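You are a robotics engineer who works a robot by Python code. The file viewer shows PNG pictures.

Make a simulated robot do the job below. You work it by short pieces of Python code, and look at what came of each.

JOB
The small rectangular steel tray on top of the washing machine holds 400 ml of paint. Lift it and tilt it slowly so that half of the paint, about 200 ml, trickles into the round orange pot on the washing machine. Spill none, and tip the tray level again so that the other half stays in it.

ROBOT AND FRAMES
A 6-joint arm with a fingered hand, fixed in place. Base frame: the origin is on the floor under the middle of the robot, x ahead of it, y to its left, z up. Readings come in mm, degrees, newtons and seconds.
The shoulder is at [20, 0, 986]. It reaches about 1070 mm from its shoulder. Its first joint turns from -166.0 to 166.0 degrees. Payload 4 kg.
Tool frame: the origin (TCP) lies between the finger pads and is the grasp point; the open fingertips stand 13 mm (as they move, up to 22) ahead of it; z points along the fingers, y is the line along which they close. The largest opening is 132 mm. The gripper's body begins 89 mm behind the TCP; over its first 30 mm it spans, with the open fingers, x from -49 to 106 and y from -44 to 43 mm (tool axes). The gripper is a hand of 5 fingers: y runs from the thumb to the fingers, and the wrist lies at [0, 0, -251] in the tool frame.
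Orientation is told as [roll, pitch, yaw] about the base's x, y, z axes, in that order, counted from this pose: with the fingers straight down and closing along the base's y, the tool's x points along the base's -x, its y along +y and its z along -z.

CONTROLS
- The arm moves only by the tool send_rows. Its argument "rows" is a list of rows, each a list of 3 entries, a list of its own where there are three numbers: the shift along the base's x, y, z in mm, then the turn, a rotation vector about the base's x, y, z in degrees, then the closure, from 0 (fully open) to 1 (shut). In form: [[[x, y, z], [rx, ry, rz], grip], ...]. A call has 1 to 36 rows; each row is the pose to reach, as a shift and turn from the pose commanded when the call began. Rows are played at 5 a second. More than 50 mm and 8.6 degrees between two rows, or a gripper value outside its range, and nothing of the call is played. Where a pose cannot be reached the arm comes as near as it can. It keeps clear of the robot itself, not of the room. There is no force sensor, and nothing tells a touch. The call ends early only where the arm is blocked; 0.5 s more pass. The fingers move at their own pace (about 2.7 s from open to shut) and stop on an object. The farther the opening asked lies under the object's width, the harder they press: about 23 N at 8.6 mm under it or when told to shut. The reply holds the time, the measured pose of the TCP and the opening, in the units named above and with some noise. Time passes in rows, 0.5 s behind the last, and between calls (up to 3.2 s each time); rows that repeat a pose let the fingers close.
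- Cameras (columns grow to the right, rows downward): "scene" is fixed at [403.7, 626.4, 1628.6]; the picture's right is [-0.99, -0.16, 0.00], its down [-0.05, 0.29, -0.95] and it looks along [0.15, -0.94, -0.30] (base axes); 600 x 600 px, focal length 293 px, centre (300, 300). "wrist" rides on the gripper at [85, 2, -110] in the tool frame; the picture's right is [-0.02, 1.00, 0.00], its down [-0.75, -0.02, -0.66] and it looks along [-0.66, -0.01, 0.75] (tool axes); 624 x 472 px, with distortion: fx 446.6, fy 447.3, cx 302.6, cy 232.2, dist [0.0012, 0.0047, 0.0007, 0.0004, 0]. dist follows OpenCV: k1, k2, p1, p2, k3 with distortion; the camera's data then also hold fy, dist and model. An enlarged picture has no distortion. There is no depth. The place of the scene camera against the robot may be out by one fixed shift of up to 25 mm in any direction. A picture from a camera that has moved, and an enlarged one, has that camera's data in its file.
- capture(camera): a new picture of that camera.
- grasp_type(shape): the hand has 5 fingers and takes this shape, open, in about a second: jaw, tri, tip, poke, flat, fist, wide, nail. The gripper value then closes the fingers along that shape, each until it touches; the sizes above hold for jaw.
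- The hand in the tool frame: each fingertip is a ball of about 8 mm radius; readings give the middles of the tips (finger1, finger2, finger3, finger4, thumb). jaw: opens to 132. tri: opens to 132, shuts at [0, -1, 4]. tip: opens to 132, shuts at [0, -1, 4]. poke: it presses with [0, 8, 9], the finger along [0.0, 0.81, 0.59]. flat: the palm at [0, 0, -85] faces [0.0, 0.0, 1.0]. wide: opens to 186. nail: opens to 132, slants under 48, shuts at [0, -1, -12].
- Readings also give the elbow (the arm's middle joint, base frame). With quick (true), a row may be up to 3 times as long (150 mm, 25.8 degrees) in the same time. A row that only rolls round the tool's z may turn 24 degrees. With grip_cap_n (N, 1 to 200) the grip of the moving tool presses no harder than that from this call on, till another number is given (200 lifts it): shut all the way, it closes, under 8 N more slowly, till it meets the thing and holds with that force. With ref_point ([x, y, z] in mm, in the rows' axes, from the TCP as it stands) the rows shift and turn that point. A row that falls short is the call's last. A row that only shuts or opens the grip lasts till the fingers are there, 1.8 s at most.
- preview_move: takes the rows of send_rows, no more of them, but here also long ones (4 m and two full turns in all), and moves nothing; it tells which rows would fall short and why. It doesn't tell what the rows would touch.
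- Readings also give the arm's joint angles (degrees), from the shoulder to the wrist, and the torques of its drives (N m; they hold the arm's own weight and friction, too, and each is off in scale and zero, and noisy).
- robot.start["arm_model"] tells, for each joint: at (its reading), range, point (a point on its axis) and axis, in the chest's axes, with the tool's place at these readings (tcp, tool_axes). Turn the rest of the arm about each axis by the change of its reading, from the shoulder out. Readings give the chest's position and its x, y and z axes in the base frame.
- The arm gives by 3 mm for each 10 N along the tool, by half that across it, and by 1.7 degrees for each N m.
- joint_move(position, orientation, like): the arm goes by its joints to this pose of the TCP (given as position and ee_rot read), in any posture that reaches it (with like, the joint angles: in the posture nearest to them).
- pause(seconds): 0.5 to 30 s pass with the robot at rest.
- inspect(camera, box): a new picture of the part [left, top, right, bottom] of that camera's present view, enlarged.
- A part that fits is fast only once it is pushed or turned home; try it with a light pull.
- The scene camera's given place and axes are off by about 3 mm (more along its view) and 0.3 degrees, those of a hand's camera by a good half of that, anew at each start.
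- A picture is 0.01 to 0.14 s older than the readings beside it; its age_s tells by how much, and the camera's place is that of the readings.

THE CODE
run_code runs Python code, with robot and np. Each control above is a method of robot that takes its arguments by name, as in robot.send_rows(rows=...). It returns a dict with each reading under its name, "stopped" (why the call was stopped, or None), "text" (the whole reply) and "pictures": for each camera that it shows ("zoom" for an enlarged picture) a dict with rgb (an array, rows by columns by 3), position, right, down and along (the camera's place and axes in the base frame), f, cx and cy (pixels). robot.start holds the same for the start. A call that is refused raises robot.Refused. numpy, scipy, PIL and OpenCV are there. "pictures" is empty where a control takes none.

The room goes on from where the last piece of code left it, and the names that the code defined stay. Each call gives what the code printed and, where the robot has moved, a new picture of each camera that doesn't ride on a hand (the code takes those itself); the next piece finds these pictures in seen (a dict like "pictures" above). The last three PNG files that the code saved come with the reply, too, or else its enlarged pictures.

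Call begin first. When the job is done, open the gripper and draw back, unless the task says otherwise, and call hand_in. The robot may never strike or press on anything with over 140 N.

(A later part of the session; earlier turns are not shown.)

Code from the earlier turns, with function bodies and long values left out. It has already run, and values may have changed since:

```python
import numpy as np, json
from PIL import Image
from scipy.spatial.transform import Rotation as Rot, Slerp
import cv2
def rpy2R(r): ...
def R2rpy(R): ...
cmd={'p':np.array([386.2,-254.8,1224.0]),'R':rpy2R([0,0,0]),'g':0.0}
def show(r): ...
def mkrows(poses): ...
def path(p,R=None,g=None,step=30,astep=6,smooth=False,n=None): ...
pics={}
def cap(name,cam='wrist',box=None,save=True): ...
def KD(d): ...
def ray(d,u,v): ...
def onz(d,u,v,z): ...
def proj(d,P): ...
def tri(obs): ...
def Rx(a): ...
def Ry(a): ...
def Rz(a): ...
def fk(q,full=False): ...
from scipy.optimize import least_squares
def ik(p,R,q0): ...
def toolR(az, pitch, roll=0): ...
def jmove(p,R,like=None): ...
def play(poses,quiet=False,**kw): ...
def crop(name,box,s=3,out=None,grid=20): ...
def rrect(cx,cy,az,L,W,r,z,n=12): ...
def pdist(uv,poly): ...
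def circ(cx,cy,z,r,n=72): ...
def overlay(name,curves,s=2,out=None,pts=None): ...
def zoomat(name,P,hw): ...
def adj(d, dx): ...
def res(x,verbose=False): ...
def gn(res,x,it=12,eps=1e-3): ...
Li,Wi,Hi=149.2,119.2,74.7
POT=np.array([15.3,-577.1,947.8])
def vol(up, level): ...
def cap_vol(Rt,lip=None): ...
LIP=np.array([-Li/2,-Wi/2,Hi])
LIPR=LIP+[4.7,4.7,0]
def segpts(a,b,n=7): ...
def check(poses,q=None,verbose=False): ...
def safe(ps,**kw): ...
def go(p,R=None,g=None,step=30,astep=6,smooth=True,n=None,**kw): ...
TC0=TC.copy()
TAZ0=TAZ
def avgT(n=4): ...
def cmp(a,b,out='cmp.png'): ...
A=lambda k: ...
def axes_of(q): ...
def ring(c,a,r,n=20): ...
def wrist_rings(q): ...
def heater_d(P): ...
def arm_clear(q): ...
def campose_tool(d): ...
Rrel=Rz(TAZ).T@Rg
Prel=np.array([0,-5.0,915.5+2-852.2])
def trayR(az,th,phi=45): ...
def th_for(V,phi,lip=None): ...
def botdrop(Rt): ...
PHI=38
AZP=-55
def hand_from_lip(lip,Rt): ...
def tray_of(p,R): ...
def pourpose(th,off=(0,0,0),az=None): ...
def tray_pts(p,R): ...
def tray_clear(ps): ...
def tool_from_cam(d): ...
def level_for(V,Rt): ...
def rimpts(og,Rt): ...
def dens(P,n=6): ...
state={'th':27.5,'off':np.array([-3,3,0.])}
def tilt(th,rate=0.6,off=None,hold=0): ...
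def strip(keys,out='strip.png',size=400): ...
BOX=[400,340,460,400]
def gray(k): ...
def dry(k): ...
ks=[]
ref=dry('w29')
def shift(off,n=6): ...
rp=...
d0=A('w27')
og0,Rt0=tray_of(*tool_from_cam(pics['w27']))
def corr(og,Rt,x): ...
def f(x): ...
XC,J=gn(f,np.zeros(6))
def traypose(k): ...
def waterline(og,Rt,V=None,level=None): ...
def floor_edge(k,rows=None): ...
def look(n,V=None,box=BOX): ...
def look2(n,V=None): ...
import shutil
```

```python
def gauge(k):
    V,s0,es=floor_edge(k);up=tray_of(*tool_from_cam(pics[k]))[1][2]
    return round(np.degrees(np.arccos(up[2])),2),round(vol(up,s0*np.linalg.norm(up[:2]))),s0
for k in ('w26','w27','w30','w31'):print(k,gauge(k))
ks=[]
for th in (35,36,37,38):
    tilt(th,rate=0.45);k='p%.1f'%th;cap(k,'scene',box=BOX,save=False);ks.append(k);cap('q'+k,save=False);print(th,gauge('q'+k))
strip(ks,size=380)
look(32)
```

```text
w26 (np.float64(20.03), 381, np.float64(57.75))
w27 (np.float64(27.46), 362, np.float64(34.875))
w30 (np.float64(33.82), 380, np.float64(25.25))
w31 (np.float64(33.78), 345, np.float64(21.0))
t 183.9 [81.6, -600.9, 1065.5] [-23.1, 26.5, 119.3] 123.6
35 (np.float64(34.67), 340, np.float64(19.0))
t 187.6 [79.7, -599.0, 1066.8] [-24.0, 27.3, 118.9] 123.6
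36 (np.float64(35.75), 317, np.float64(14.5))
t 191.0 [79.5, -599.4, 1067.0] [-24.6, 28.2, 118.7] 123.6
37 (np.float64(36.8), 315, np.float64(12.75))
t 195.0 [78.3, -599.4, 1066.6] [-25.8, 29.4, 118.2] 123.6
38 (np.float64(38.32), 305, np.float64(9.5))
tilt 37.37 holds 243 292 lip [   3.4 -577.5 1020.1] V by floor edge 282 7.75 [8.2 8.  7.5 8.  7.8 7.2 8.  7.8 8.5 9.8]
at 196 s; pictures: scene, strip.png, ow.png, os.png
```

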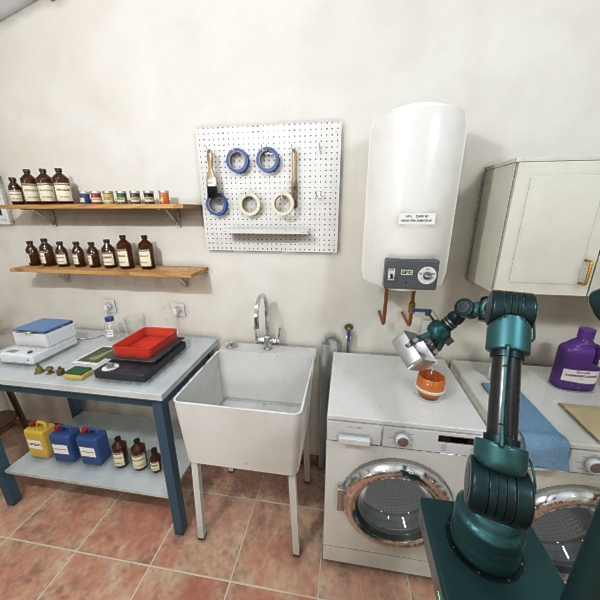

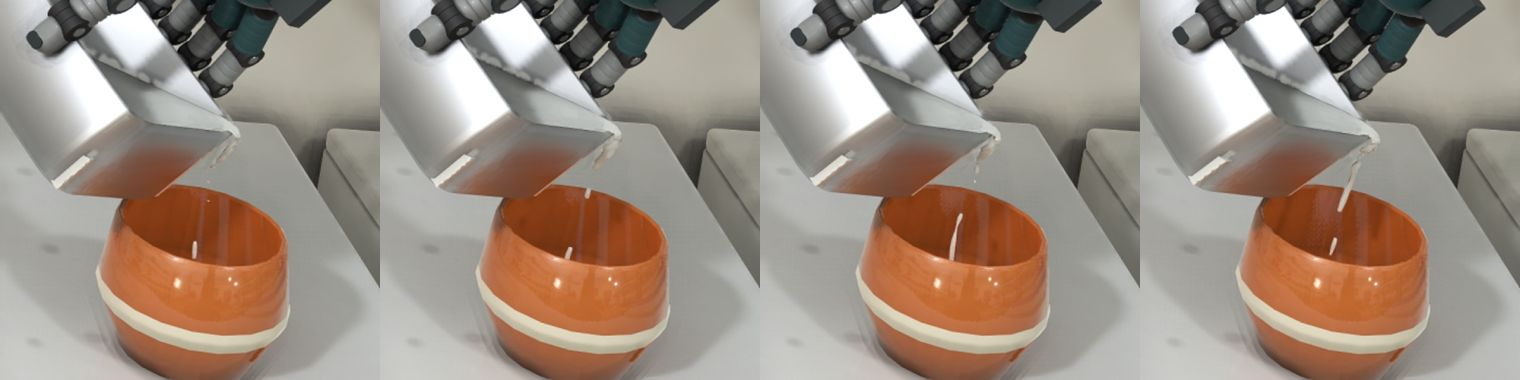

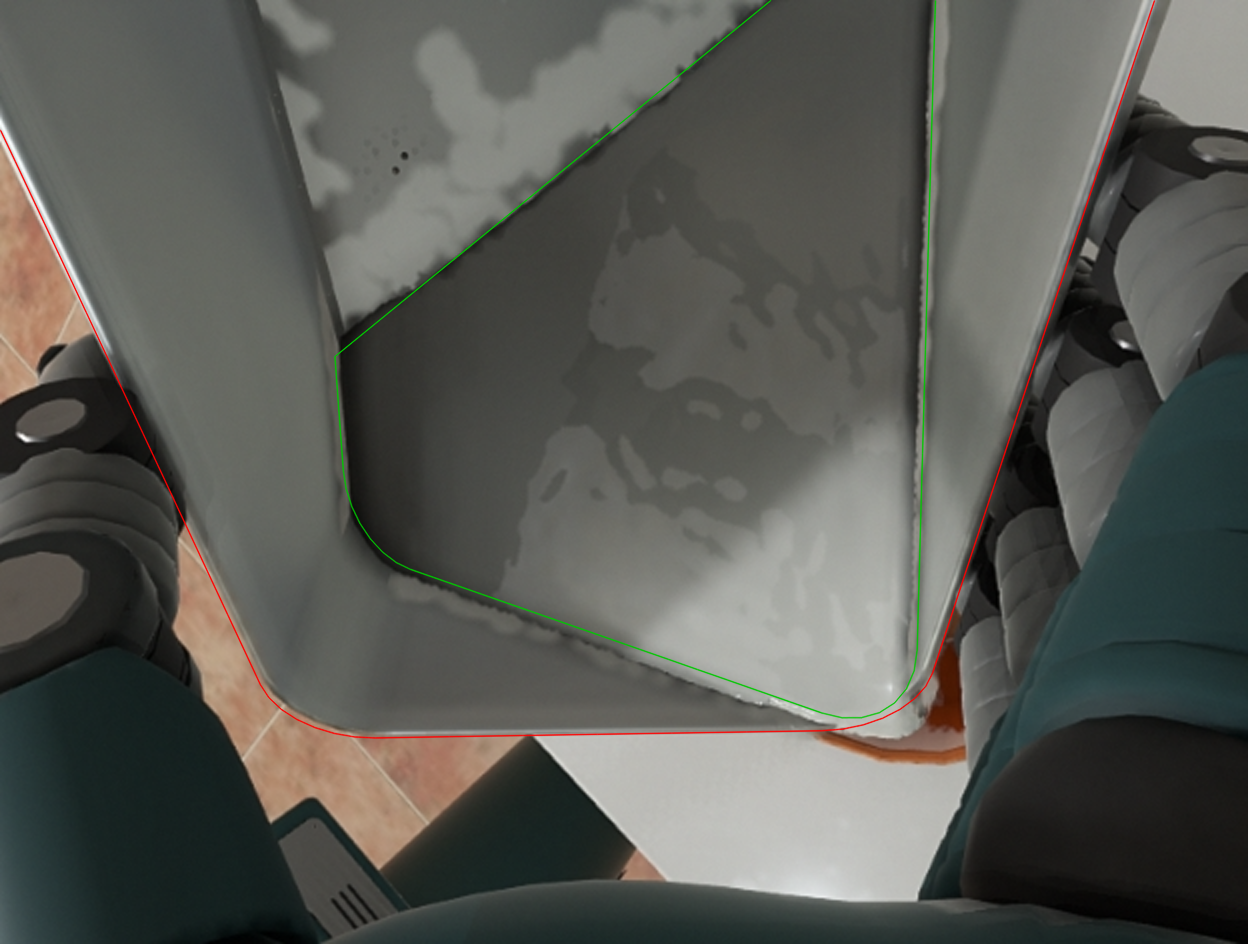

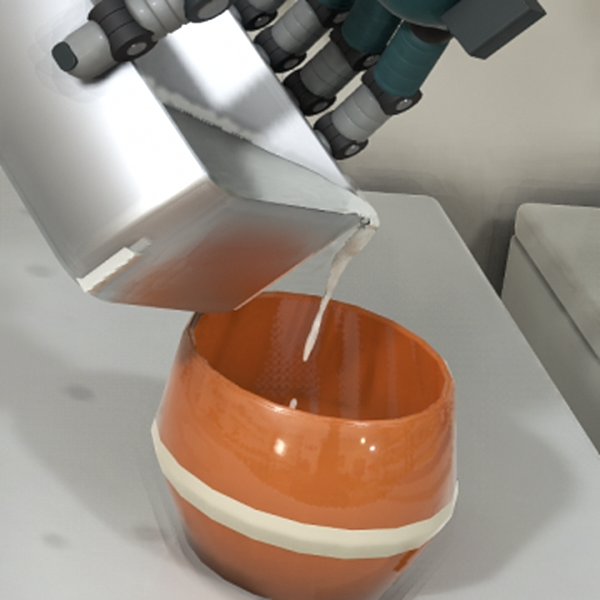

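```python
ks=[]
for th in (39,40,41,42):
    tilt(th,rate=0.45);k='p%.1f'%th;cap(k,'scene',box=BOX,save=False);ks.append(k);cap('q'+k,save=False);g=gauge('q'+k);print(th,g)
    if g[1]<215:break
strip(ks,size=380)
look(33)
```

```text
t 202.3 [78.9, -598.4, 1068.4] [-26.7, 29.6, 117.7] 123.5
39 (np.float64(39.09), 266, np.float64(3.5))
t 205.9 [75.6, -599.1, 1068.9] [-27.4, 30.3, 117.3] 123.5
40 (np.float64(40.09), 264, np.float64(2.0))
t 209.3 [75.0, -597.6, 1068.0] [-28.3, 31.1, 116.9] 123.5
41 (np.float64(41.18), 254, np.float64(-0.5))
t 212.6 [75.4, -596.8, 1069.6] [-29.1, 31.6, 116.4] 123.5
42 (np.float64(41.94), 241, np.float64(-3.0))
tilt 41.03 holds 189 234 lip [   4.3 -576.5 1017.9] V by floor edge 229 -3.75 [-4.5 -3.8 -3.8 -4.  -4.2 -4.  -4.2 -4.2 -4.  -3.8 -3.2 -3.5 -3.2]
at 214 s; pictures: scene, strip.png, ow.png, os.png
```

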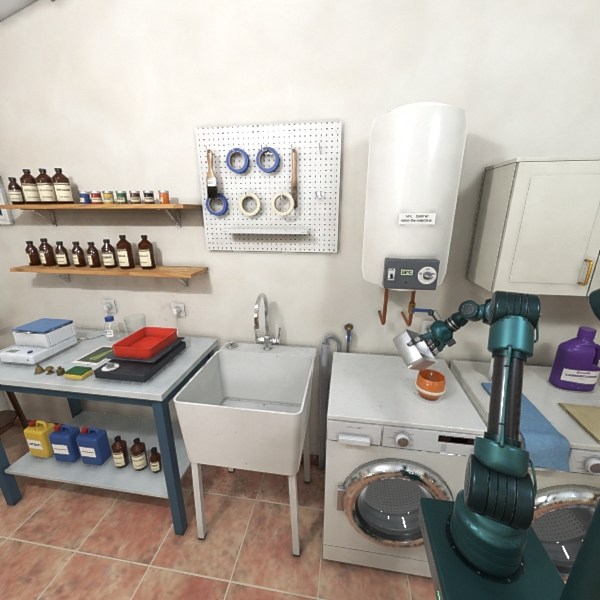

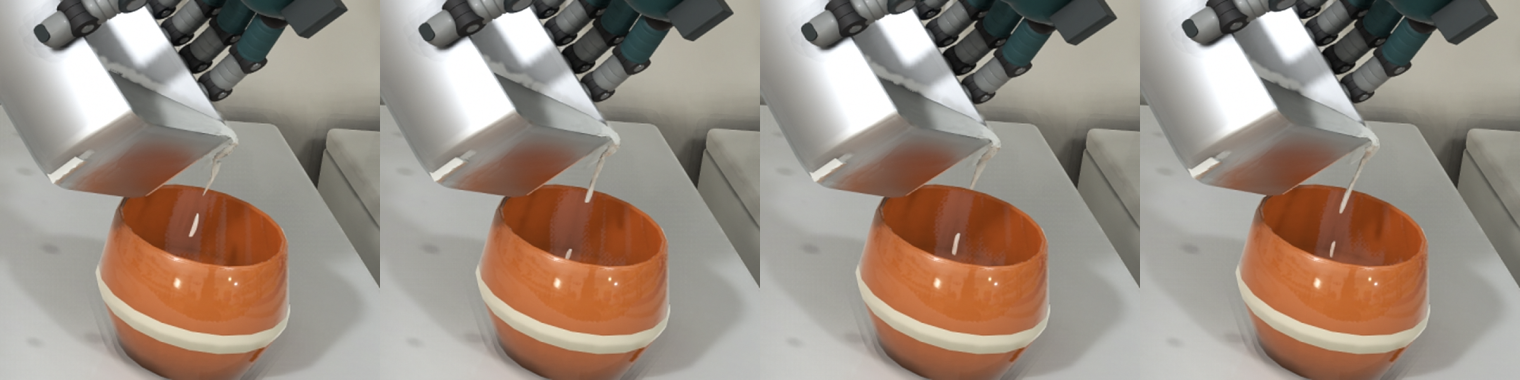

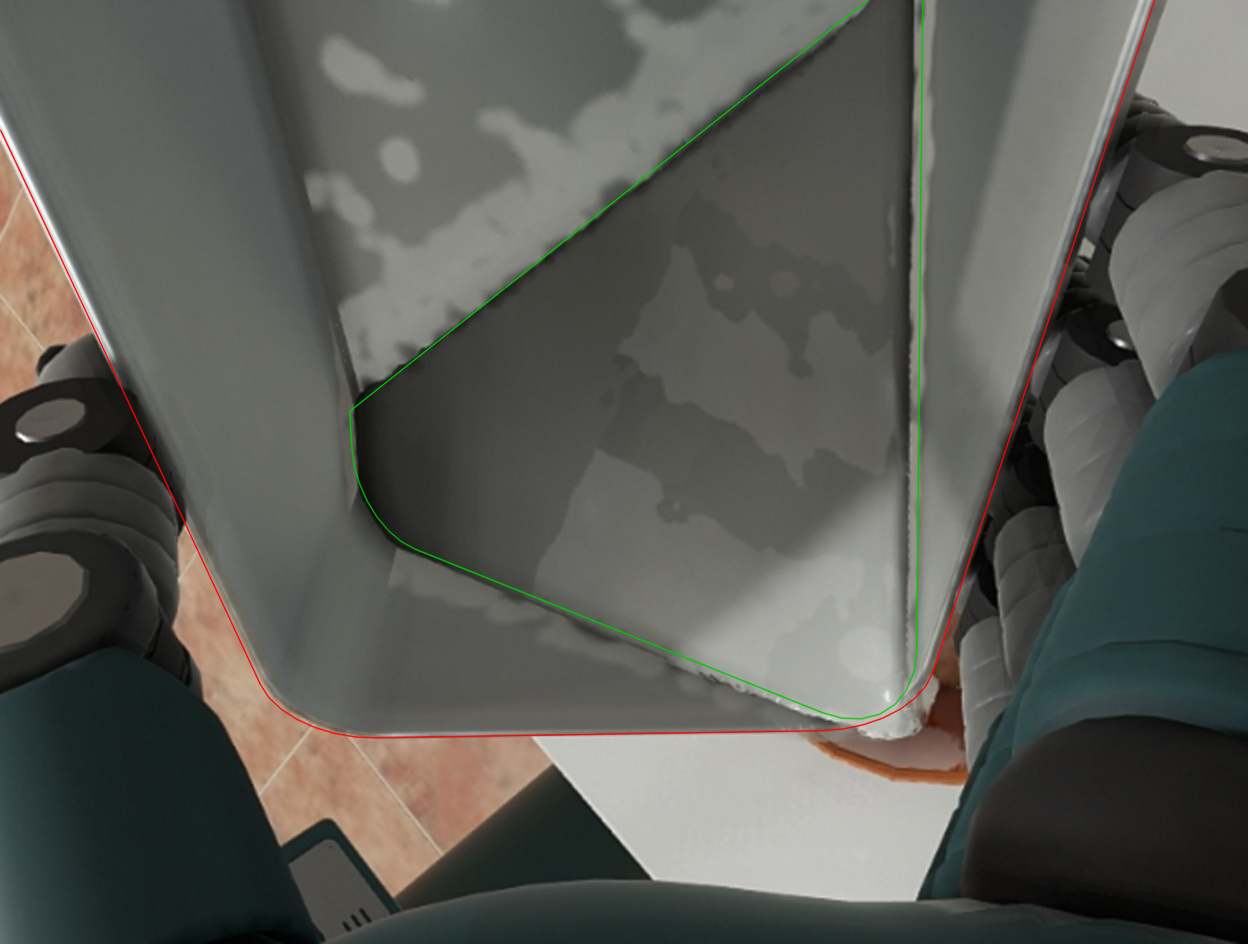

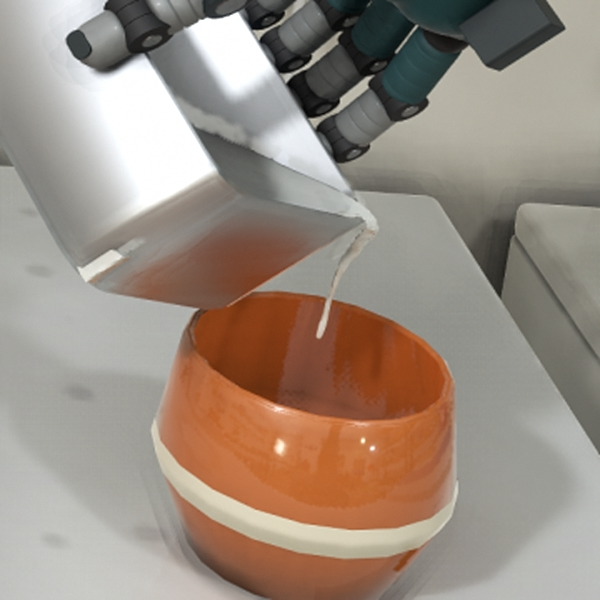

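```python
ks=[]
for i,th in enumerate((42.8,43.6,44.2,44.7,45.1,45.4,45.6,45.8)):
    tilt(th,rate=0.5);k='p%.1f'%th;cap('q'+k,save=False);g=gauge('q'+k);print(th,g)
    if g[1]<=197:break
    if i%2==1: cap(k,'scene',box=BOX,save=False);ks.append(k)
qlast='q'+k
tilt(state['th']-6,rate=5);cap('b1','scene',box=BOX,save=False);ks.append('b1')
tilt(33,rate=3);robot.pause(seconds=2);cap('b2','scene',box=BOX,save=False);ks.append('b2')
strip(ks[-4:],size=380)
look(34);print(gauge('w34'))
```

```text
t 218.9 [74.3, -596.5, 1071.6] [-29.5, 32.2, 116.3] 124.3
42.8 (np.float64(42.58), 216, np.float64(-7.25))
t 221.6 [73.4, -596.9, 1071.1] [-30.3, 33.1, 115.9] 123.5
43.6 (np.float64(43.55), 213, np.float64(-8.75))
t 224.6 [72.9, -597.1, 1071.0] [-31.2, 33.2, 115.5] 123.5
44.2 (np.float64(44.32), 205, np.float64(-10.5))
t 226.9 [71.7, -597.2, 1071.8] [-31.4, 34.0, 115.2] 123.5
44.7 (np.float64(44.91), 197, np.float64(-12.25))
t 229.0 [78.1, -599.1, 1067.6] [-26.6, 29.8, 117.8] 123.5
t 231.7 [81.6, -598.5, 1063.9] [-21.9, 25.3, 119.9] 123.5
tilt 32.11 holds 343 397 lip [   3.5 -577.6 1024.7] V by floor edge 186 0.0 [-0.8 -1.  -0.8 -0.2  0.   0.2  0.   0.2  0.8  0.8  1.2  0.8]
(np.float64(33.03), 192, np.float64(0.0))
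at 234 s; pictures: scene, strip.png, ow.png, os.png
```

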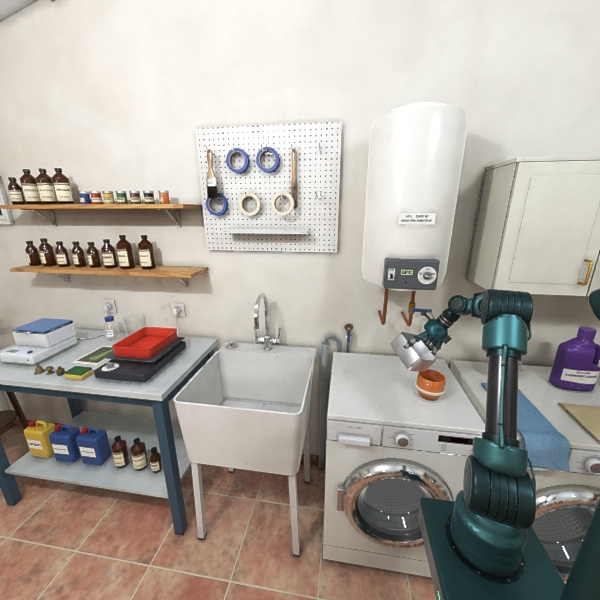

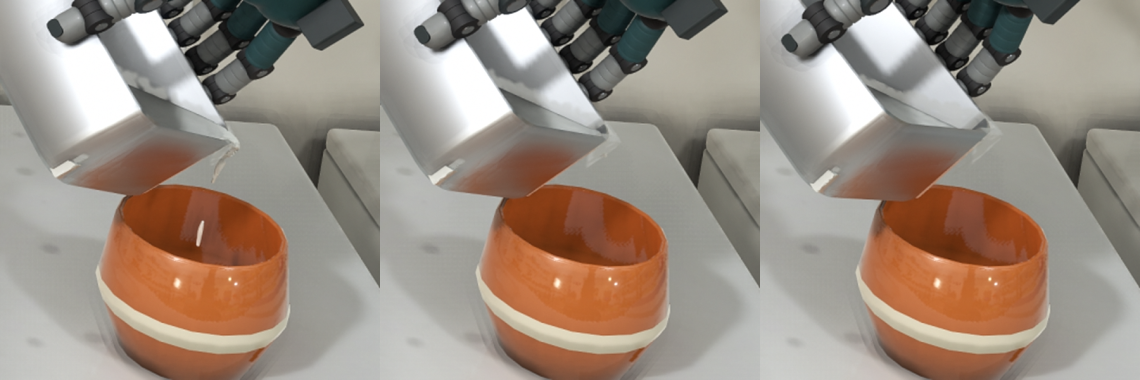

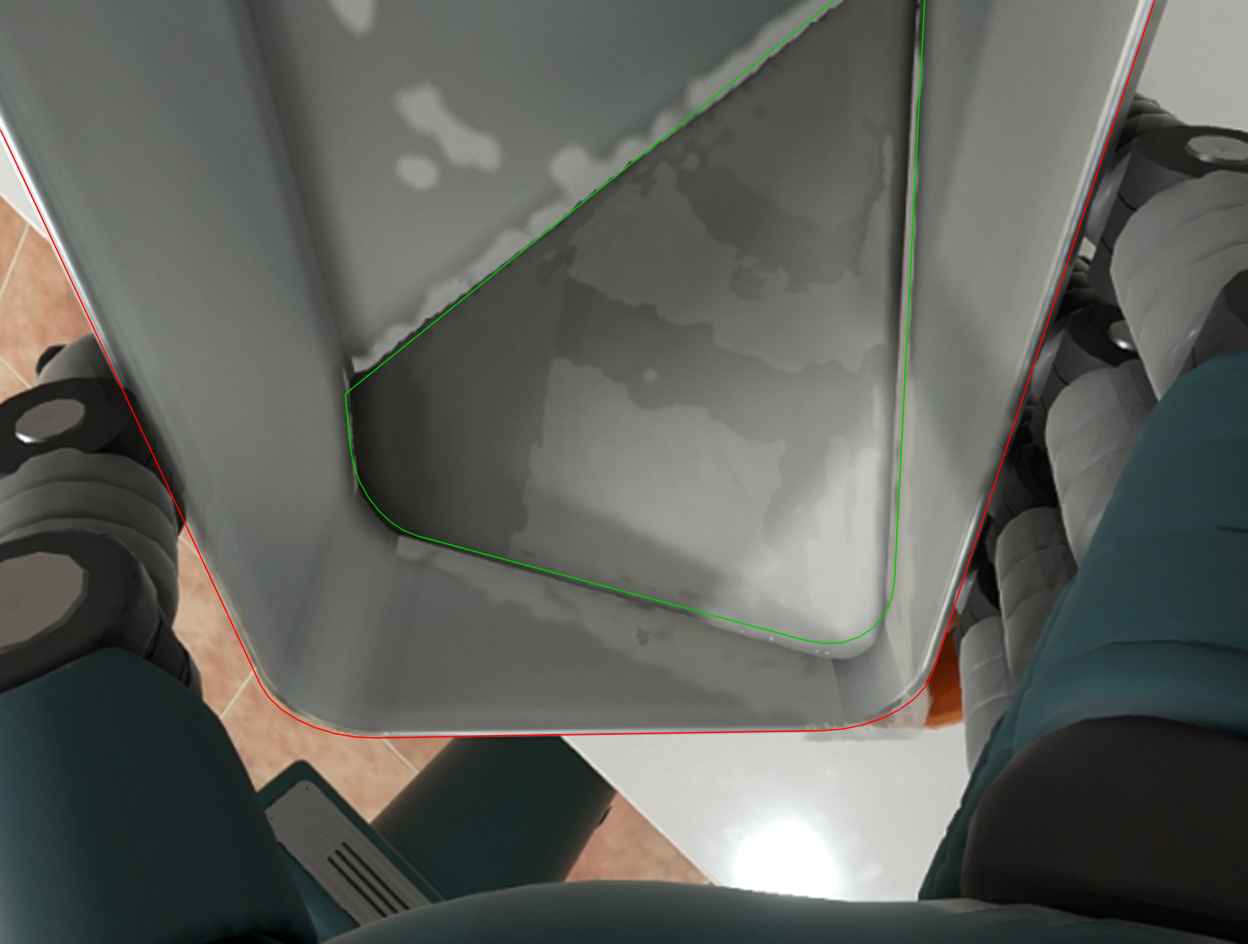

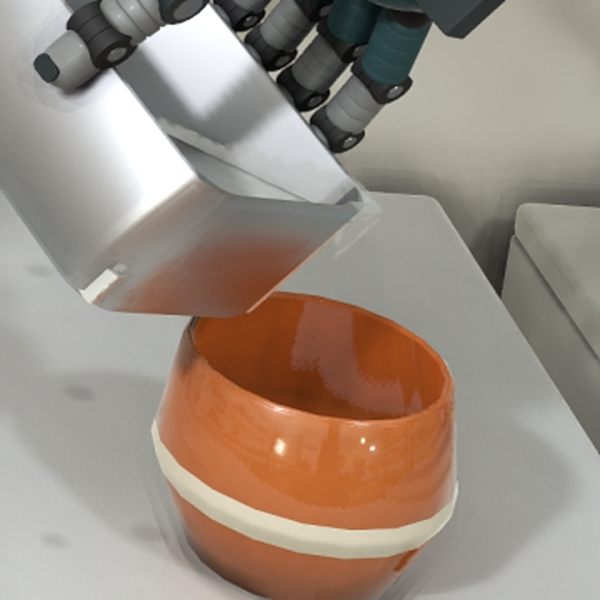

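```python
robot.pause(seconds=5)
tilt(28.5,rate=2,off=(-8,6,1));robot.pause(seconds=2)
cap('b3','scene',box=BOX,save=False)
for p1,R1 in (pourpose(26,(-4,35,2)),pourpose(25,(20,70,4))):
    ps=path(p1,R1,step=8,astep=1,smooth=True);print(tray_clear(ps));safe(ps)
ps=path([205,-515,1050],trayR(AZP,20,PHI)@Rrel,step=10,astep=1.5,smooth=True);print(tray_clear(ps));safe(ps)
cap('w35',save=False);print(gauge('w35'))
ps=path([262,-505,965],trayR(-66,6,PHI)@Rrel,step=10,astep=1.5,smooth=True);print(tray_clear(ps));safe(ps)
Pd,Rd=Rz(TAZ0)@Prel+TC0,Rz(TAZ0)@Rrel;print(Pd)
ps=path(Pd+[0,0,12],Rd,step=10,astep=1.5,smooth=True);print(tray_clear(ps));safe(ps)
robot.pause(seconds=1.5)
cap('w36',save=False);cmp('w24','w36')
cap('s36','scene',box=[335,330,455,420])
```

```text
t 242.0 [87.2, -598.7, 1061.4] [-18.5, 22.2, 121.3] 123.4
{'washer': 106, 'pot': np.float64(6.9), 'heater': 59, 'holds': 440}
clear [17.4 82.9 92.6 39.7]
t 245.5 pos [93.8, -568.8, 1061.9] rot [-16.8, 20.0, 122.1] w 123.4 stopped None 
 J [99.7, 23.3, 0.0, 91.0, -46.0, 52.9, 85.6] 
 T [-0.11, -22.68, -0.3, -6.85, -0.75, -0.59, 0.05]
{'washer': 107, 'pot': np.float64(7.9), 'heater': 85, 'holds': 510}
clear [17.2 77.9 95.3 65.8]
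t 247.9 pos [117.6, -535.5, 1061.8] rot [-15.9, 19.3, 122.2] w 123.3 stopped None 
 J [96.6, 18.6, 0.0, 98.0, -41.1, 51.1, 83.7] 
 T [0.44, -20.98, -0.41, -6.35, -0.79, -0.55, 0.13]
{'washer': 104, 'pot': np.float64(15.5), 'heater': 120, 'holds': 543}
clear [22.9 40.3 75.9 89.1]
t 251.6 pos [204.3, -514.1, 1051.1] rot [-13.1, 15.7, 123.0] w 123.3 stopped None 
 J [83.2, 17.1, 0.0, 100.1, -30.1, 50.5, 87.4] 
 T [-0.25, -19.89, -0.58, -7.13, -0.53, -0.58, 0.14]
(np.float64(20.35), 145, np.float64(10.0))
{'washer': 38, 'pot': np.float64(84.8), 'heater': 141, 'holds': 714}
clear [ 27.1  40.7  76.  103.5]
t 256.6 pos [261.2, -505.4, 965.1] rot [-4.0, 4.8, 113.9] w 123.3 stopped None 
 J [67.2, 24.1, 0.0, 100.6, -6.5, 50.5, 93.9] 
 T [-0.49, -23.12, -0.56, -6.13, -0.1, -0.14, -0.02]
[ 270.8 -589.5  917.5]
{'washer': 12, 'pot': np.float64(118.0), 'heater': 166, 'holds': 1152}
clear [ 69.9  40.2  55.1 101.2]
t 260.1 pos [270.1, -590.5, 928.6] rot [-0.1, 0.0, 106.5] w 123.3 stopped None 
 J [67.2, 37.6, 0.0, 81.8, -0.4, 60.4, 96.7] 
 T [0.52, -29.08, -0.46, -6.69, 0.09, 0.2, 0.1]
at 262 s; pictures: scene, cmp.png, s36.png
```

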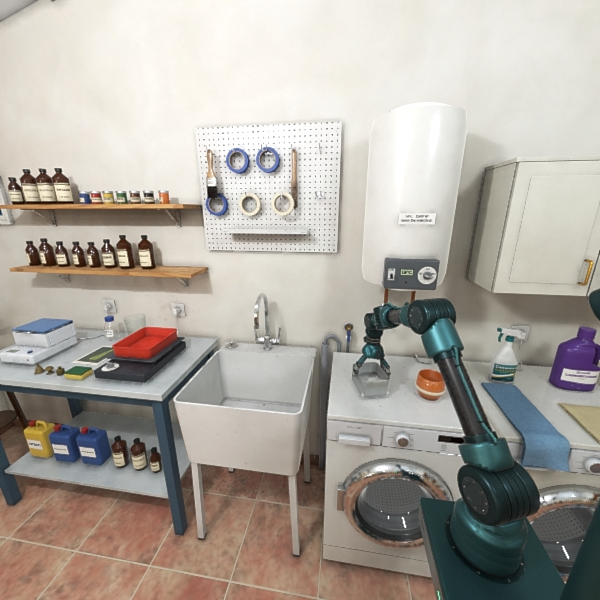

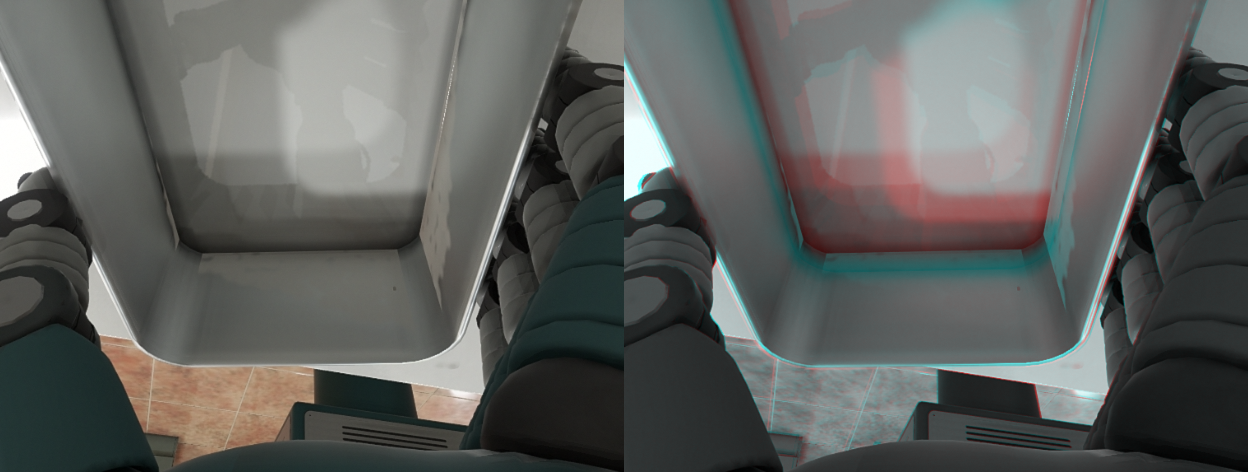

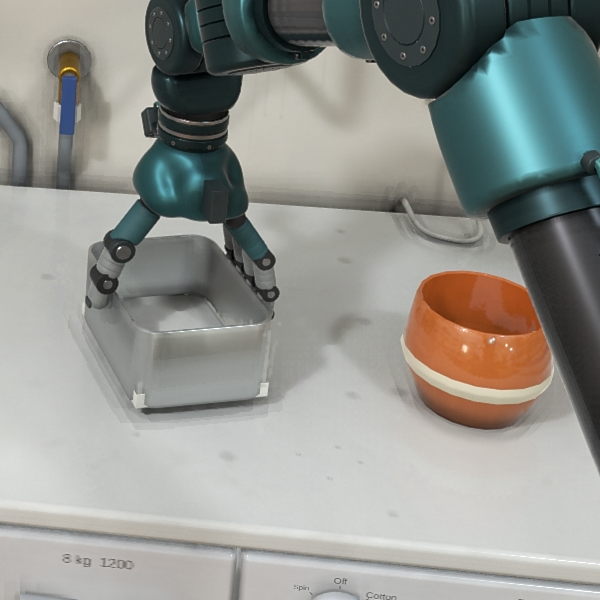

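```python
r=play(path(Pd+[0,0,3],Rd,n=6),quiet=True);print(avgT(2))
r=play(path(Pd+[0,0,-1],Rd,n=5),quiet=True);print(avgT(3))
r=play(path(Pd+[0,0,-2],Rd,n=2),quiet=True);print(avgT(3))
cap('s37','scene',box=[335,330,455,420])
```

```text
[[0.18, -29.28, -0.56, -6.59, 0.11, 0.13, 0.1], [271.4, -590.35, 921.6], [-0.1, 0.1, 106.5], 125.0, [64.4, 65.3, 66.5, 65.8, -75.0]]
[[0.1, -27.28, -0.62, -5.68, 0.13, 0.07, 0.07], [271.7, -590.9, 917.7], [-0.4, -0.1, 106.6], 125.0, [64.4, 65.3, 66.5, 65.8, -75.0]]
[[-0.28, -25.42, -0.54, -4.3, 0.02, 0.52, 0.08], [271.6, -590.4, 917.6], [-0.4, 0.0, 106.6], 125.0, [64.4, 65.3, 66.5, 65.8, -75.0]]
at 269 s; pictures: scene, s37.png
```

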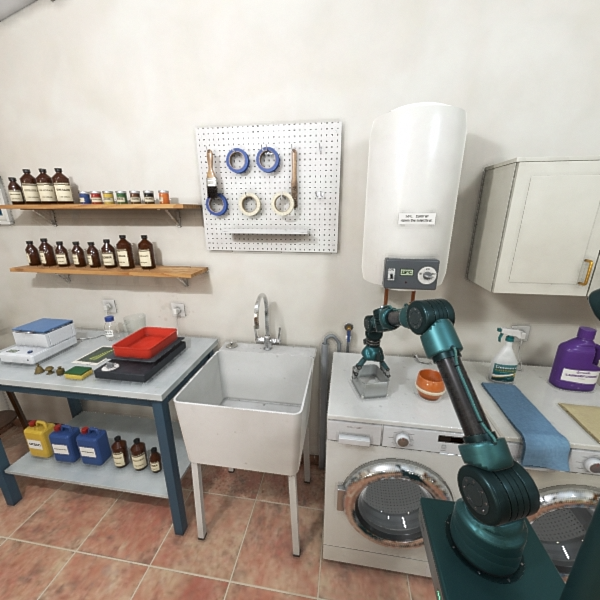

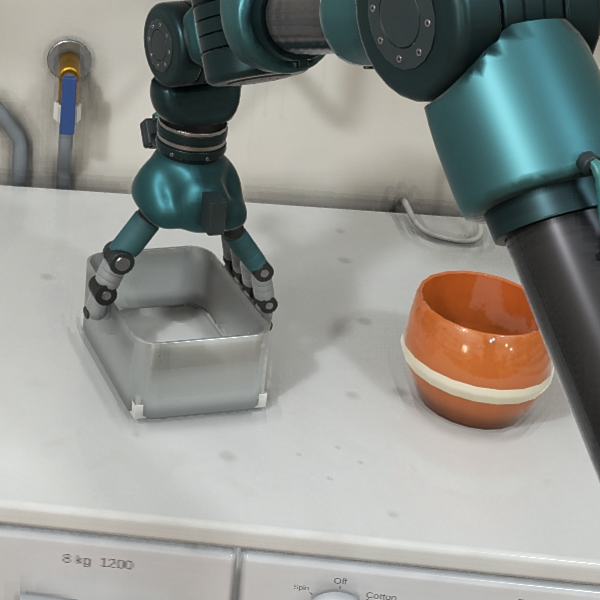

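```python
r=play(path(Pd+[0,0,-1],Rd,n=1),quiet=True)
r=go(cmd['p'],g=0.1,n=2);r=robot.pause(seconds=1);show(r)
r=go(cmd['p']+[0,0,28],toolR(TAZ0,86),step=10)
r=go([250,-540,1010],toolR(TAZ0,55))
r=go([170,-510,1030],toolR(-80,42))
robot.pause(seconds=.5);cap('w38')
r=go([20,-570,1030],toolR(-90,42))
robot.pause(seconds=.5);cap('w39',save=False)
zoomat('z39',[15,-577,910],165)
cap('s39','scene',box=[335,330,455,420])
```

```text
clear [ 92.3  48.6  63.3 106.9]
t 271.5 pos [270.6, -588.8, 916.6] rot [-0.3, 0.2, 106.5] w 168.5 stopped None 
 J [67.1, 38.1, 0.0, 83.1, -0.5, 58.6, 96.8] 
 T [0.16, -27.11, -0.27, -5.13, 0.08, 0.07, 0.13]
t 272.5 pos [270.6, -588.8, 916.6] rot [-0.3, 0.2, 106.5] w 168.7 stopped None 
 J [67.1, 38.1, 0.0, 83.1, -0.5, 58.6, 96.8] 
 T [0.58, -27.14, -0.2, -5.47, 0.14, 0.14, 0.12]
clear [65.5 38.9 53.8 98.1]
t 273.9 pos [271.9, -590.2, 945.2] rot [0.2, 3.8, 106.5] w 168.7 stopped None 
 J [66.7, 34.9, 0.0, 84.4, 1.2, 56.9, 95.9] 
 T [-0.41, -26.54, -0.14, -5.9, 0.26, 0.07, 0.15]
clear [62.9 39.8 55.7 99. ]
t 276.0 pos [250.9, -541.2, 1009.4] rot [0.1, 34.9, 106.7] w 168.7 stopped None 
 J [63.7, 13.7, 0.0, 116.8, 5.7, 14.8, 96.3] 
 T [0.12, -17.21, -0.36, -5.39, 0.32, -0.64, 0.06]
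clear [144.8 157.5 187.9 136. ]
t 277.5 pos [171.4, -509.0, 1030.5] rot [-0.3, 48.1, 99.8] w 168.7 stopped None 
 J [68.0, 4.6, 0.0, 133.3, 8.8, -5.4, 99.0] 
 T [-0.41, -11.95, -0.28, -5.42, 0.45, -0.9, 0.06]
clear [175.1 171.8 197.4 128. ]
t 280.3 pos [20.5, -571.0, 1031.4] rot [0.1, 47.8, 90.3] w 168.7 stopped None 
 J [90.0, 8.5, 0.0, 127.6, -0.1, -3.9, 89.8] 
 T [0.0, -14.13, -0.41, -5.75, 0.18, -0.94, 0.0]
at 281 s; pictures: scene, w38.png, z39.png, s39.png
```

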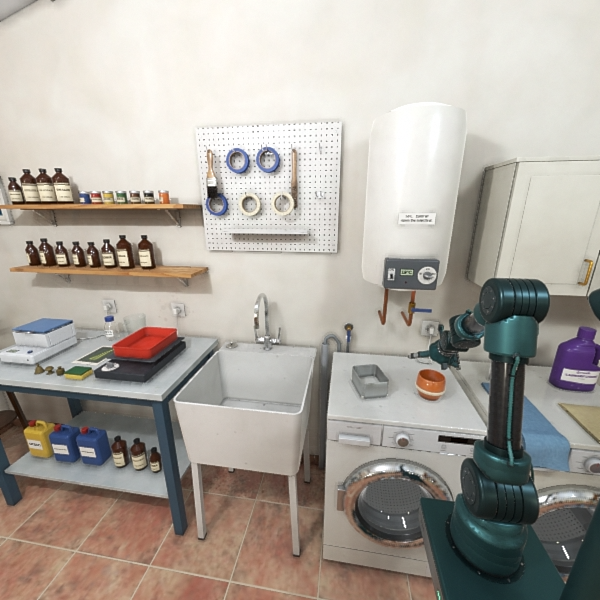

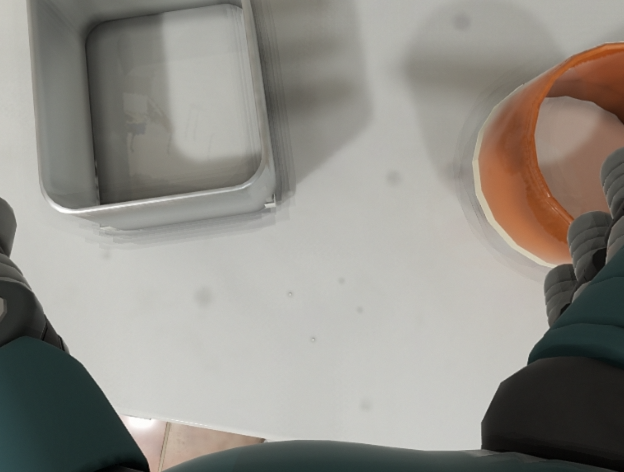

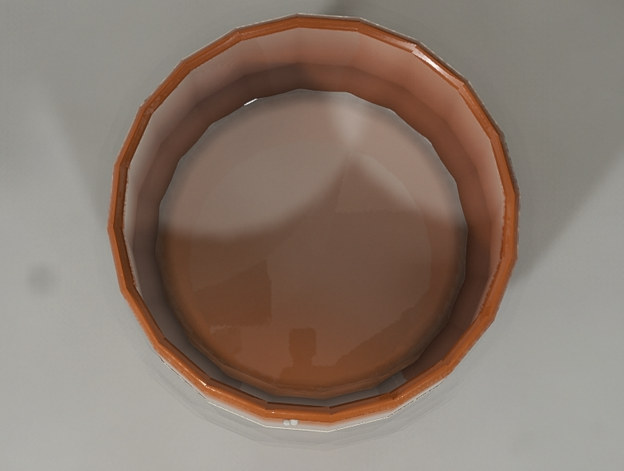

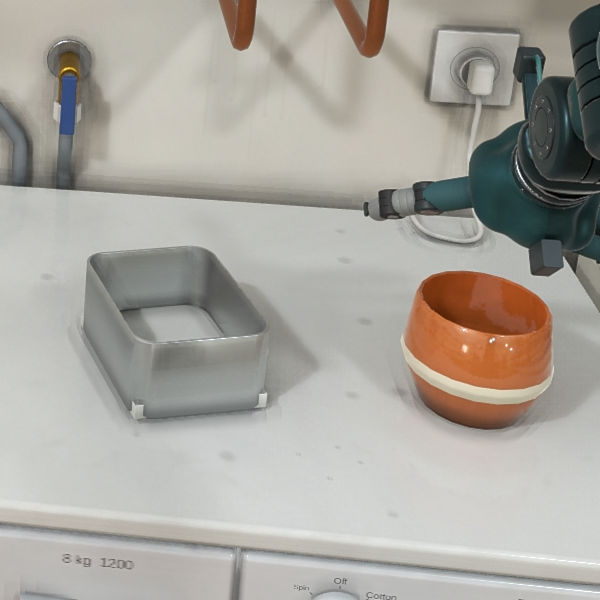

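```python
obs={'z39':[(158,230),(167,185),(210,127),(255,100),(300,88),(350,93),(395,112),(430,142),(458,185),(467,230)],'w38':[(545,97),(570,96),(598,104),(620,120)]}
def f(x): return np.concatenate([pdist(np.array(v,float),proj(A(k),circ(POT[0]+x[2],POT[1]+x[3],x[0],x[1]))) for k,v in obs.items()]+[x[2:]/1.0])
x,J=gn(f,[880,55,0,0]);print('surface z,r',x,f(x))
def f2(y): return pdist(np.array([(258,238),(313,181),(369,238),(313,294)],float),proj(A('w9'),circ(POT[0]+y[1],POT[1]+y[2],853,y[0])))
y,J=gn(f2,[38,0,0]);print('floor r',y)
for zs in (x[0],):
    h=zs-853;print('pot volume about',np.pi*h/3*(y[0]**2+y[0]*x[1]+x[1]**2)/1000)
r=go([200,-470,1040],toolR(-73,60),g=0.0)
r=go([260,-440,1000],toolR(17,90))
r=go([232,-440,975],toolR(107,92))
robot.pause(seconds=0.5)
zoomat('z40',[265,-560,890],170)
zoomat('z40a',[311,-501,858],52)
zoomat('z40b',[197,-535,858],52)
```

```text
surface z,r [884.6  51.6  -0.9  -1.1] [-0.7  0.9 -0.6 -1.   0.6 -0.3 -0.1 -0.3  1.1 -0.5  1.4  1.2  0.6 -1.1
 -0.9 -1.1]
floor r [39.2 -0.3 -0.1]
pot volume about 205.98285103779028
clear [164.2 172.  197.4 121.1]
t 283.4 pos [199.8, -470.5, 1040.2] rot [0.1, 29.9, 107.2] w 185.5 stopped None 
 J [66.9, 3.3, 0.0, 123.0, 3.4, 23.8, 93.8] 
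 T [0.23, -11.34, -0.54, -6.19, 0.14, -0.46, 0.11]
clear [ 84.6 112.7 146.6 135.6]
t 288.8 pos [259.0, -440.4, 998.9] rot [0.1, -0.1, -163.0] w 185.5 stopped None 
 J [61.3, 17.6, 0.0, 104.4, 0.3, 57.9, 11.4] 
 T [-0.09, -18.08, -0.46, -5.69, 0.13, 0.14, 0.06]
clear [ 84.6 112.7 146.6 252.2]
t 294.1 pos [230.1, -440.0, 976.2] rot [0.1, -2.0, -73.0] w 185.5 stopped None 
 J [64.3, 16.7, 0.0, 110.2, 0.5, 51.2, -81.6] 
 T [0.49, -17.19, -0.33, -4.79, -0.01, 0.04, 0.15]
at 295 s; pictures: scene, z40.png, z40a.png, z40b.png
```

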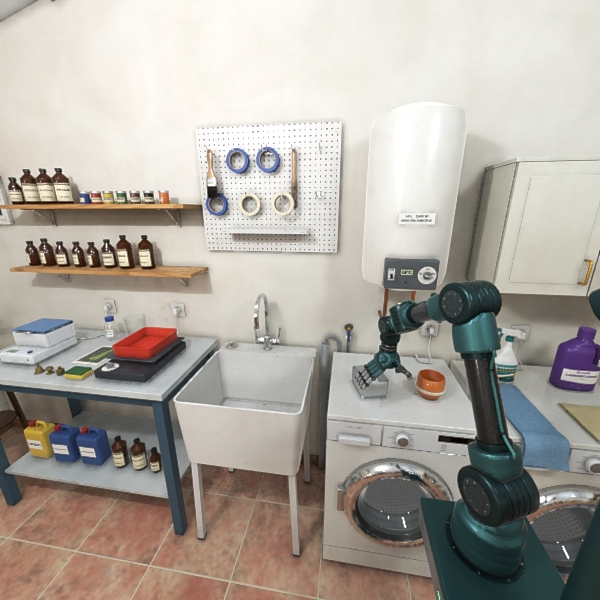

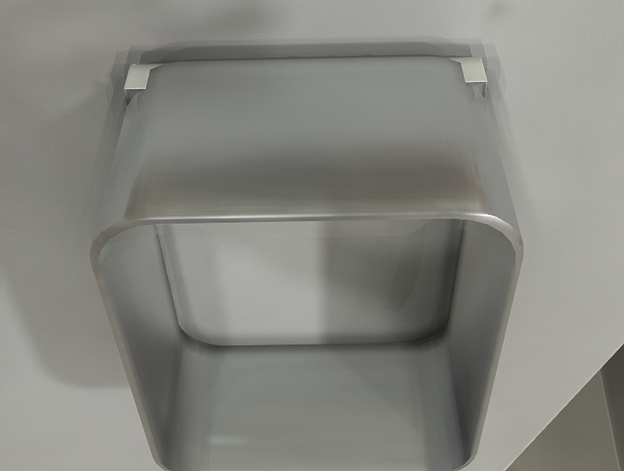

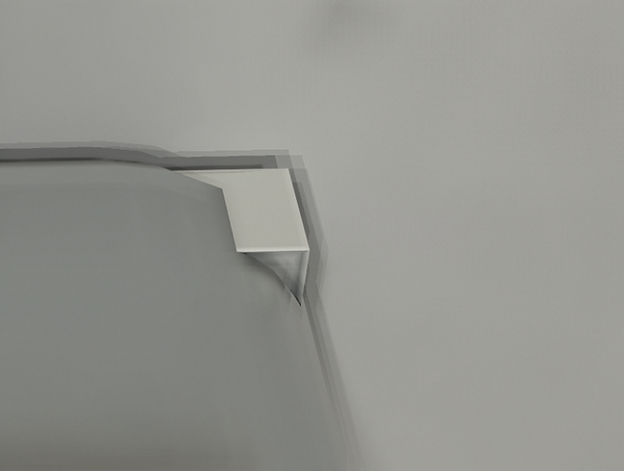

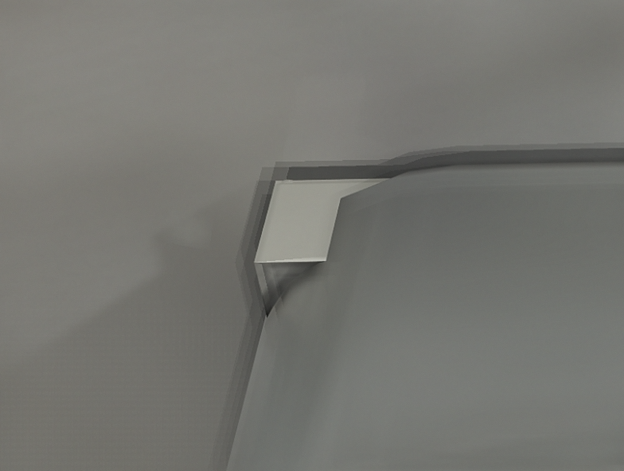

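```python
def height(k,b,t,z0=852.1):
    d=A(k);P=onz(d,*b,z0)
    s=least_squares(lambda h:proj(d,P+[0,0,h[0]])[0]-t,[15.]);return np.round(P,1).tolist(),round(s.x[0],2),np.round(s.fun,1).tolist()
print('before',height('z12a',(296,174),(261,305)),height('z12b',(306,180),(343,311)),height('z14',(138,65),(126,108)),height('z14',(489,59),(499,102)))
print('now',height('z40a',(288,168),(309,250)),height('z40b',(276,181),(254,262)))
r=go([350,-450,1020],toolR(60,90))
r=go([440,-540,1000],toolR(17,92))
robot.pause(seconds=0.5)
zoomat('z41',[300,-580,885],156)
zoomat('z41a',[311,-501,862],52)
zoomat('z41b',[354,-642,862],52)
```

```text
before ([311.0, -499.2, 852.1], np.float64(23.75), [-1.1, -0.3]) ([353.7, -642.6, 852.1], np.float64(23.85), [0.2, -0.1]) ([196.8, -533.1, 852.1], np.float64(23.23), [1.1, 0.3]) ([311.1, -499.2, 852.1], np.float64(22.98), [1.8, -0.5])
now ([307.7, -498.7, 852.1], np.float64(13.95), [0.8, -0.2]) ([193.6, -534.3, 852.1], np.float64(13.79), [0.5, 0.1])
clear [ 86.6 112.4 137.5 278.4]
t 297.7 pos [349.8, -450.7, 1019.5] rot [0.0, -0.1, -120.1] w 185.5 stopped None 
 J [53.6, 23.4, 0.0, 92.0, 0.4, 64.5, -23.8] 
 T [0.0, -21.33, -0.88, -5.5, 0.15, 0.01, 0.15]
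clear [102.4 113.6 118.  282.1]
t 300.5 pos [438.9, -540.8, 999.7] rot [-0.3, -1.7, -163.0] w 185.5 stopped None 
 J [50.8, 41.5, 0.0, 62.6, 6.8, 76.7, 15.6] 
 T [-0.04, -29.72, -0.41, -6.11, 0.03, 0.0, 0.09]
at 301 s; pictures: scene, z41.png, z41a.png, z41b.png
```

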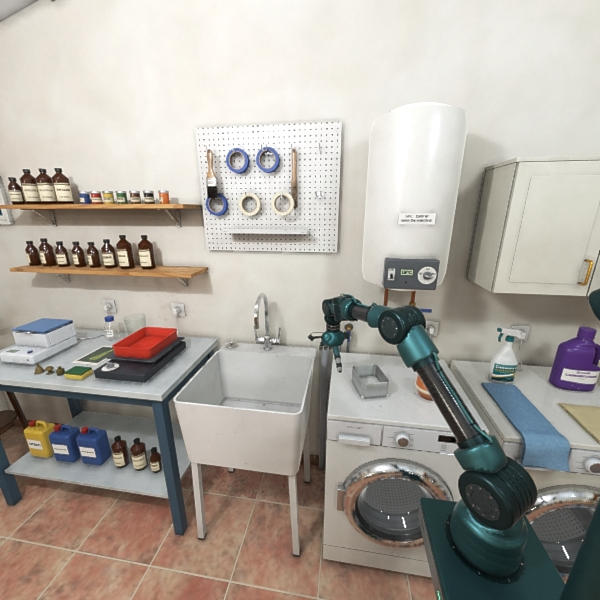

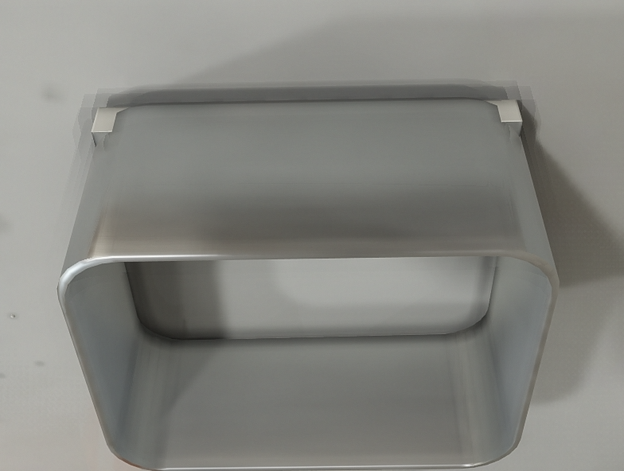

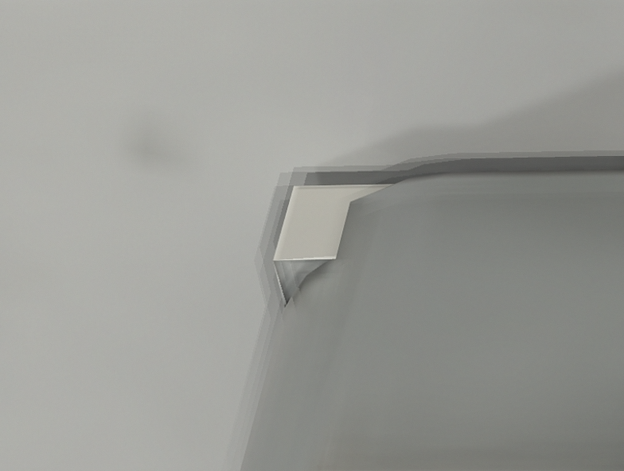

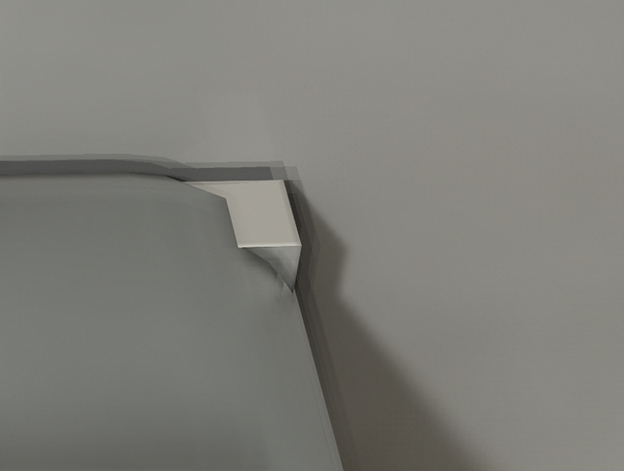

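```python
a=height('z41a',(294,186),(274,260));b=height('z41b',(283,180),(301,246));print(a,b)
hm=(b[1]+13.79)/2
print('mean depth',hm,'left by ratio',400*hm/23.7,'left by difference',400-(23.7-hm)*Li*Wi/1000)
```

```text
([309.2, -498.5, 852.1], np.float64(13.74), [-0.5, -0.1]) ([353.0, -640.4, 852.1], np.float64(12.31), [0.5, -0.1])
mean depth 13.05 left by ratio 220.25316455696202 left by difference 210.59358400000005
at 301 s; pictures: none, as the robot has not moved
```

```python
r=go([440,-470,1090],toolR(0,80))
r=go([430,-300,1200],toolR(-35,75))
robot.pause(seconds=2)
cap('sf','scene',save=False);pics['s0']=robot.start['pictures']['scene'];cmp('s0','sf')
cap('zf','scene',box=[320,320,470,440],save=False);cmp('z1','zf','cmp2.png')
cap('zh','scene',box=[340,190,490,340],save=False);cmp('z11','zh','cmp3.png')
```

```text
clear [112.6  95.   99.1 266. ]
t 302.7 pos [438.9, -467.9, 1090.4] rot [-0.2, 10.0, 179.9] w 185.5 stopped None 
 J [54.9, 28.2, 0.0, 73.1, -26.4, 71.3, 60.8] 
 T [0.52, -23.52, -0.45, -5.99, -0.01, -0.07, 0.15]
clear [114.6  98.8 107.  266.7]
t 305.2 pos [429.8, -302.2, 1198.9] rot [-0.1, 15.0, 144.6] w 185.5 stopped None 
 J [36.7, 5.5, 0.0, 89.7, -1.2, 69.8, 89.8] 
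 T [0.0, -13.71, -0.47, -6.15, 0.01, -0.26, 0.05]
at 307 s; pictures: scene, cmp.png, cmp2.png, cmp3.png
```

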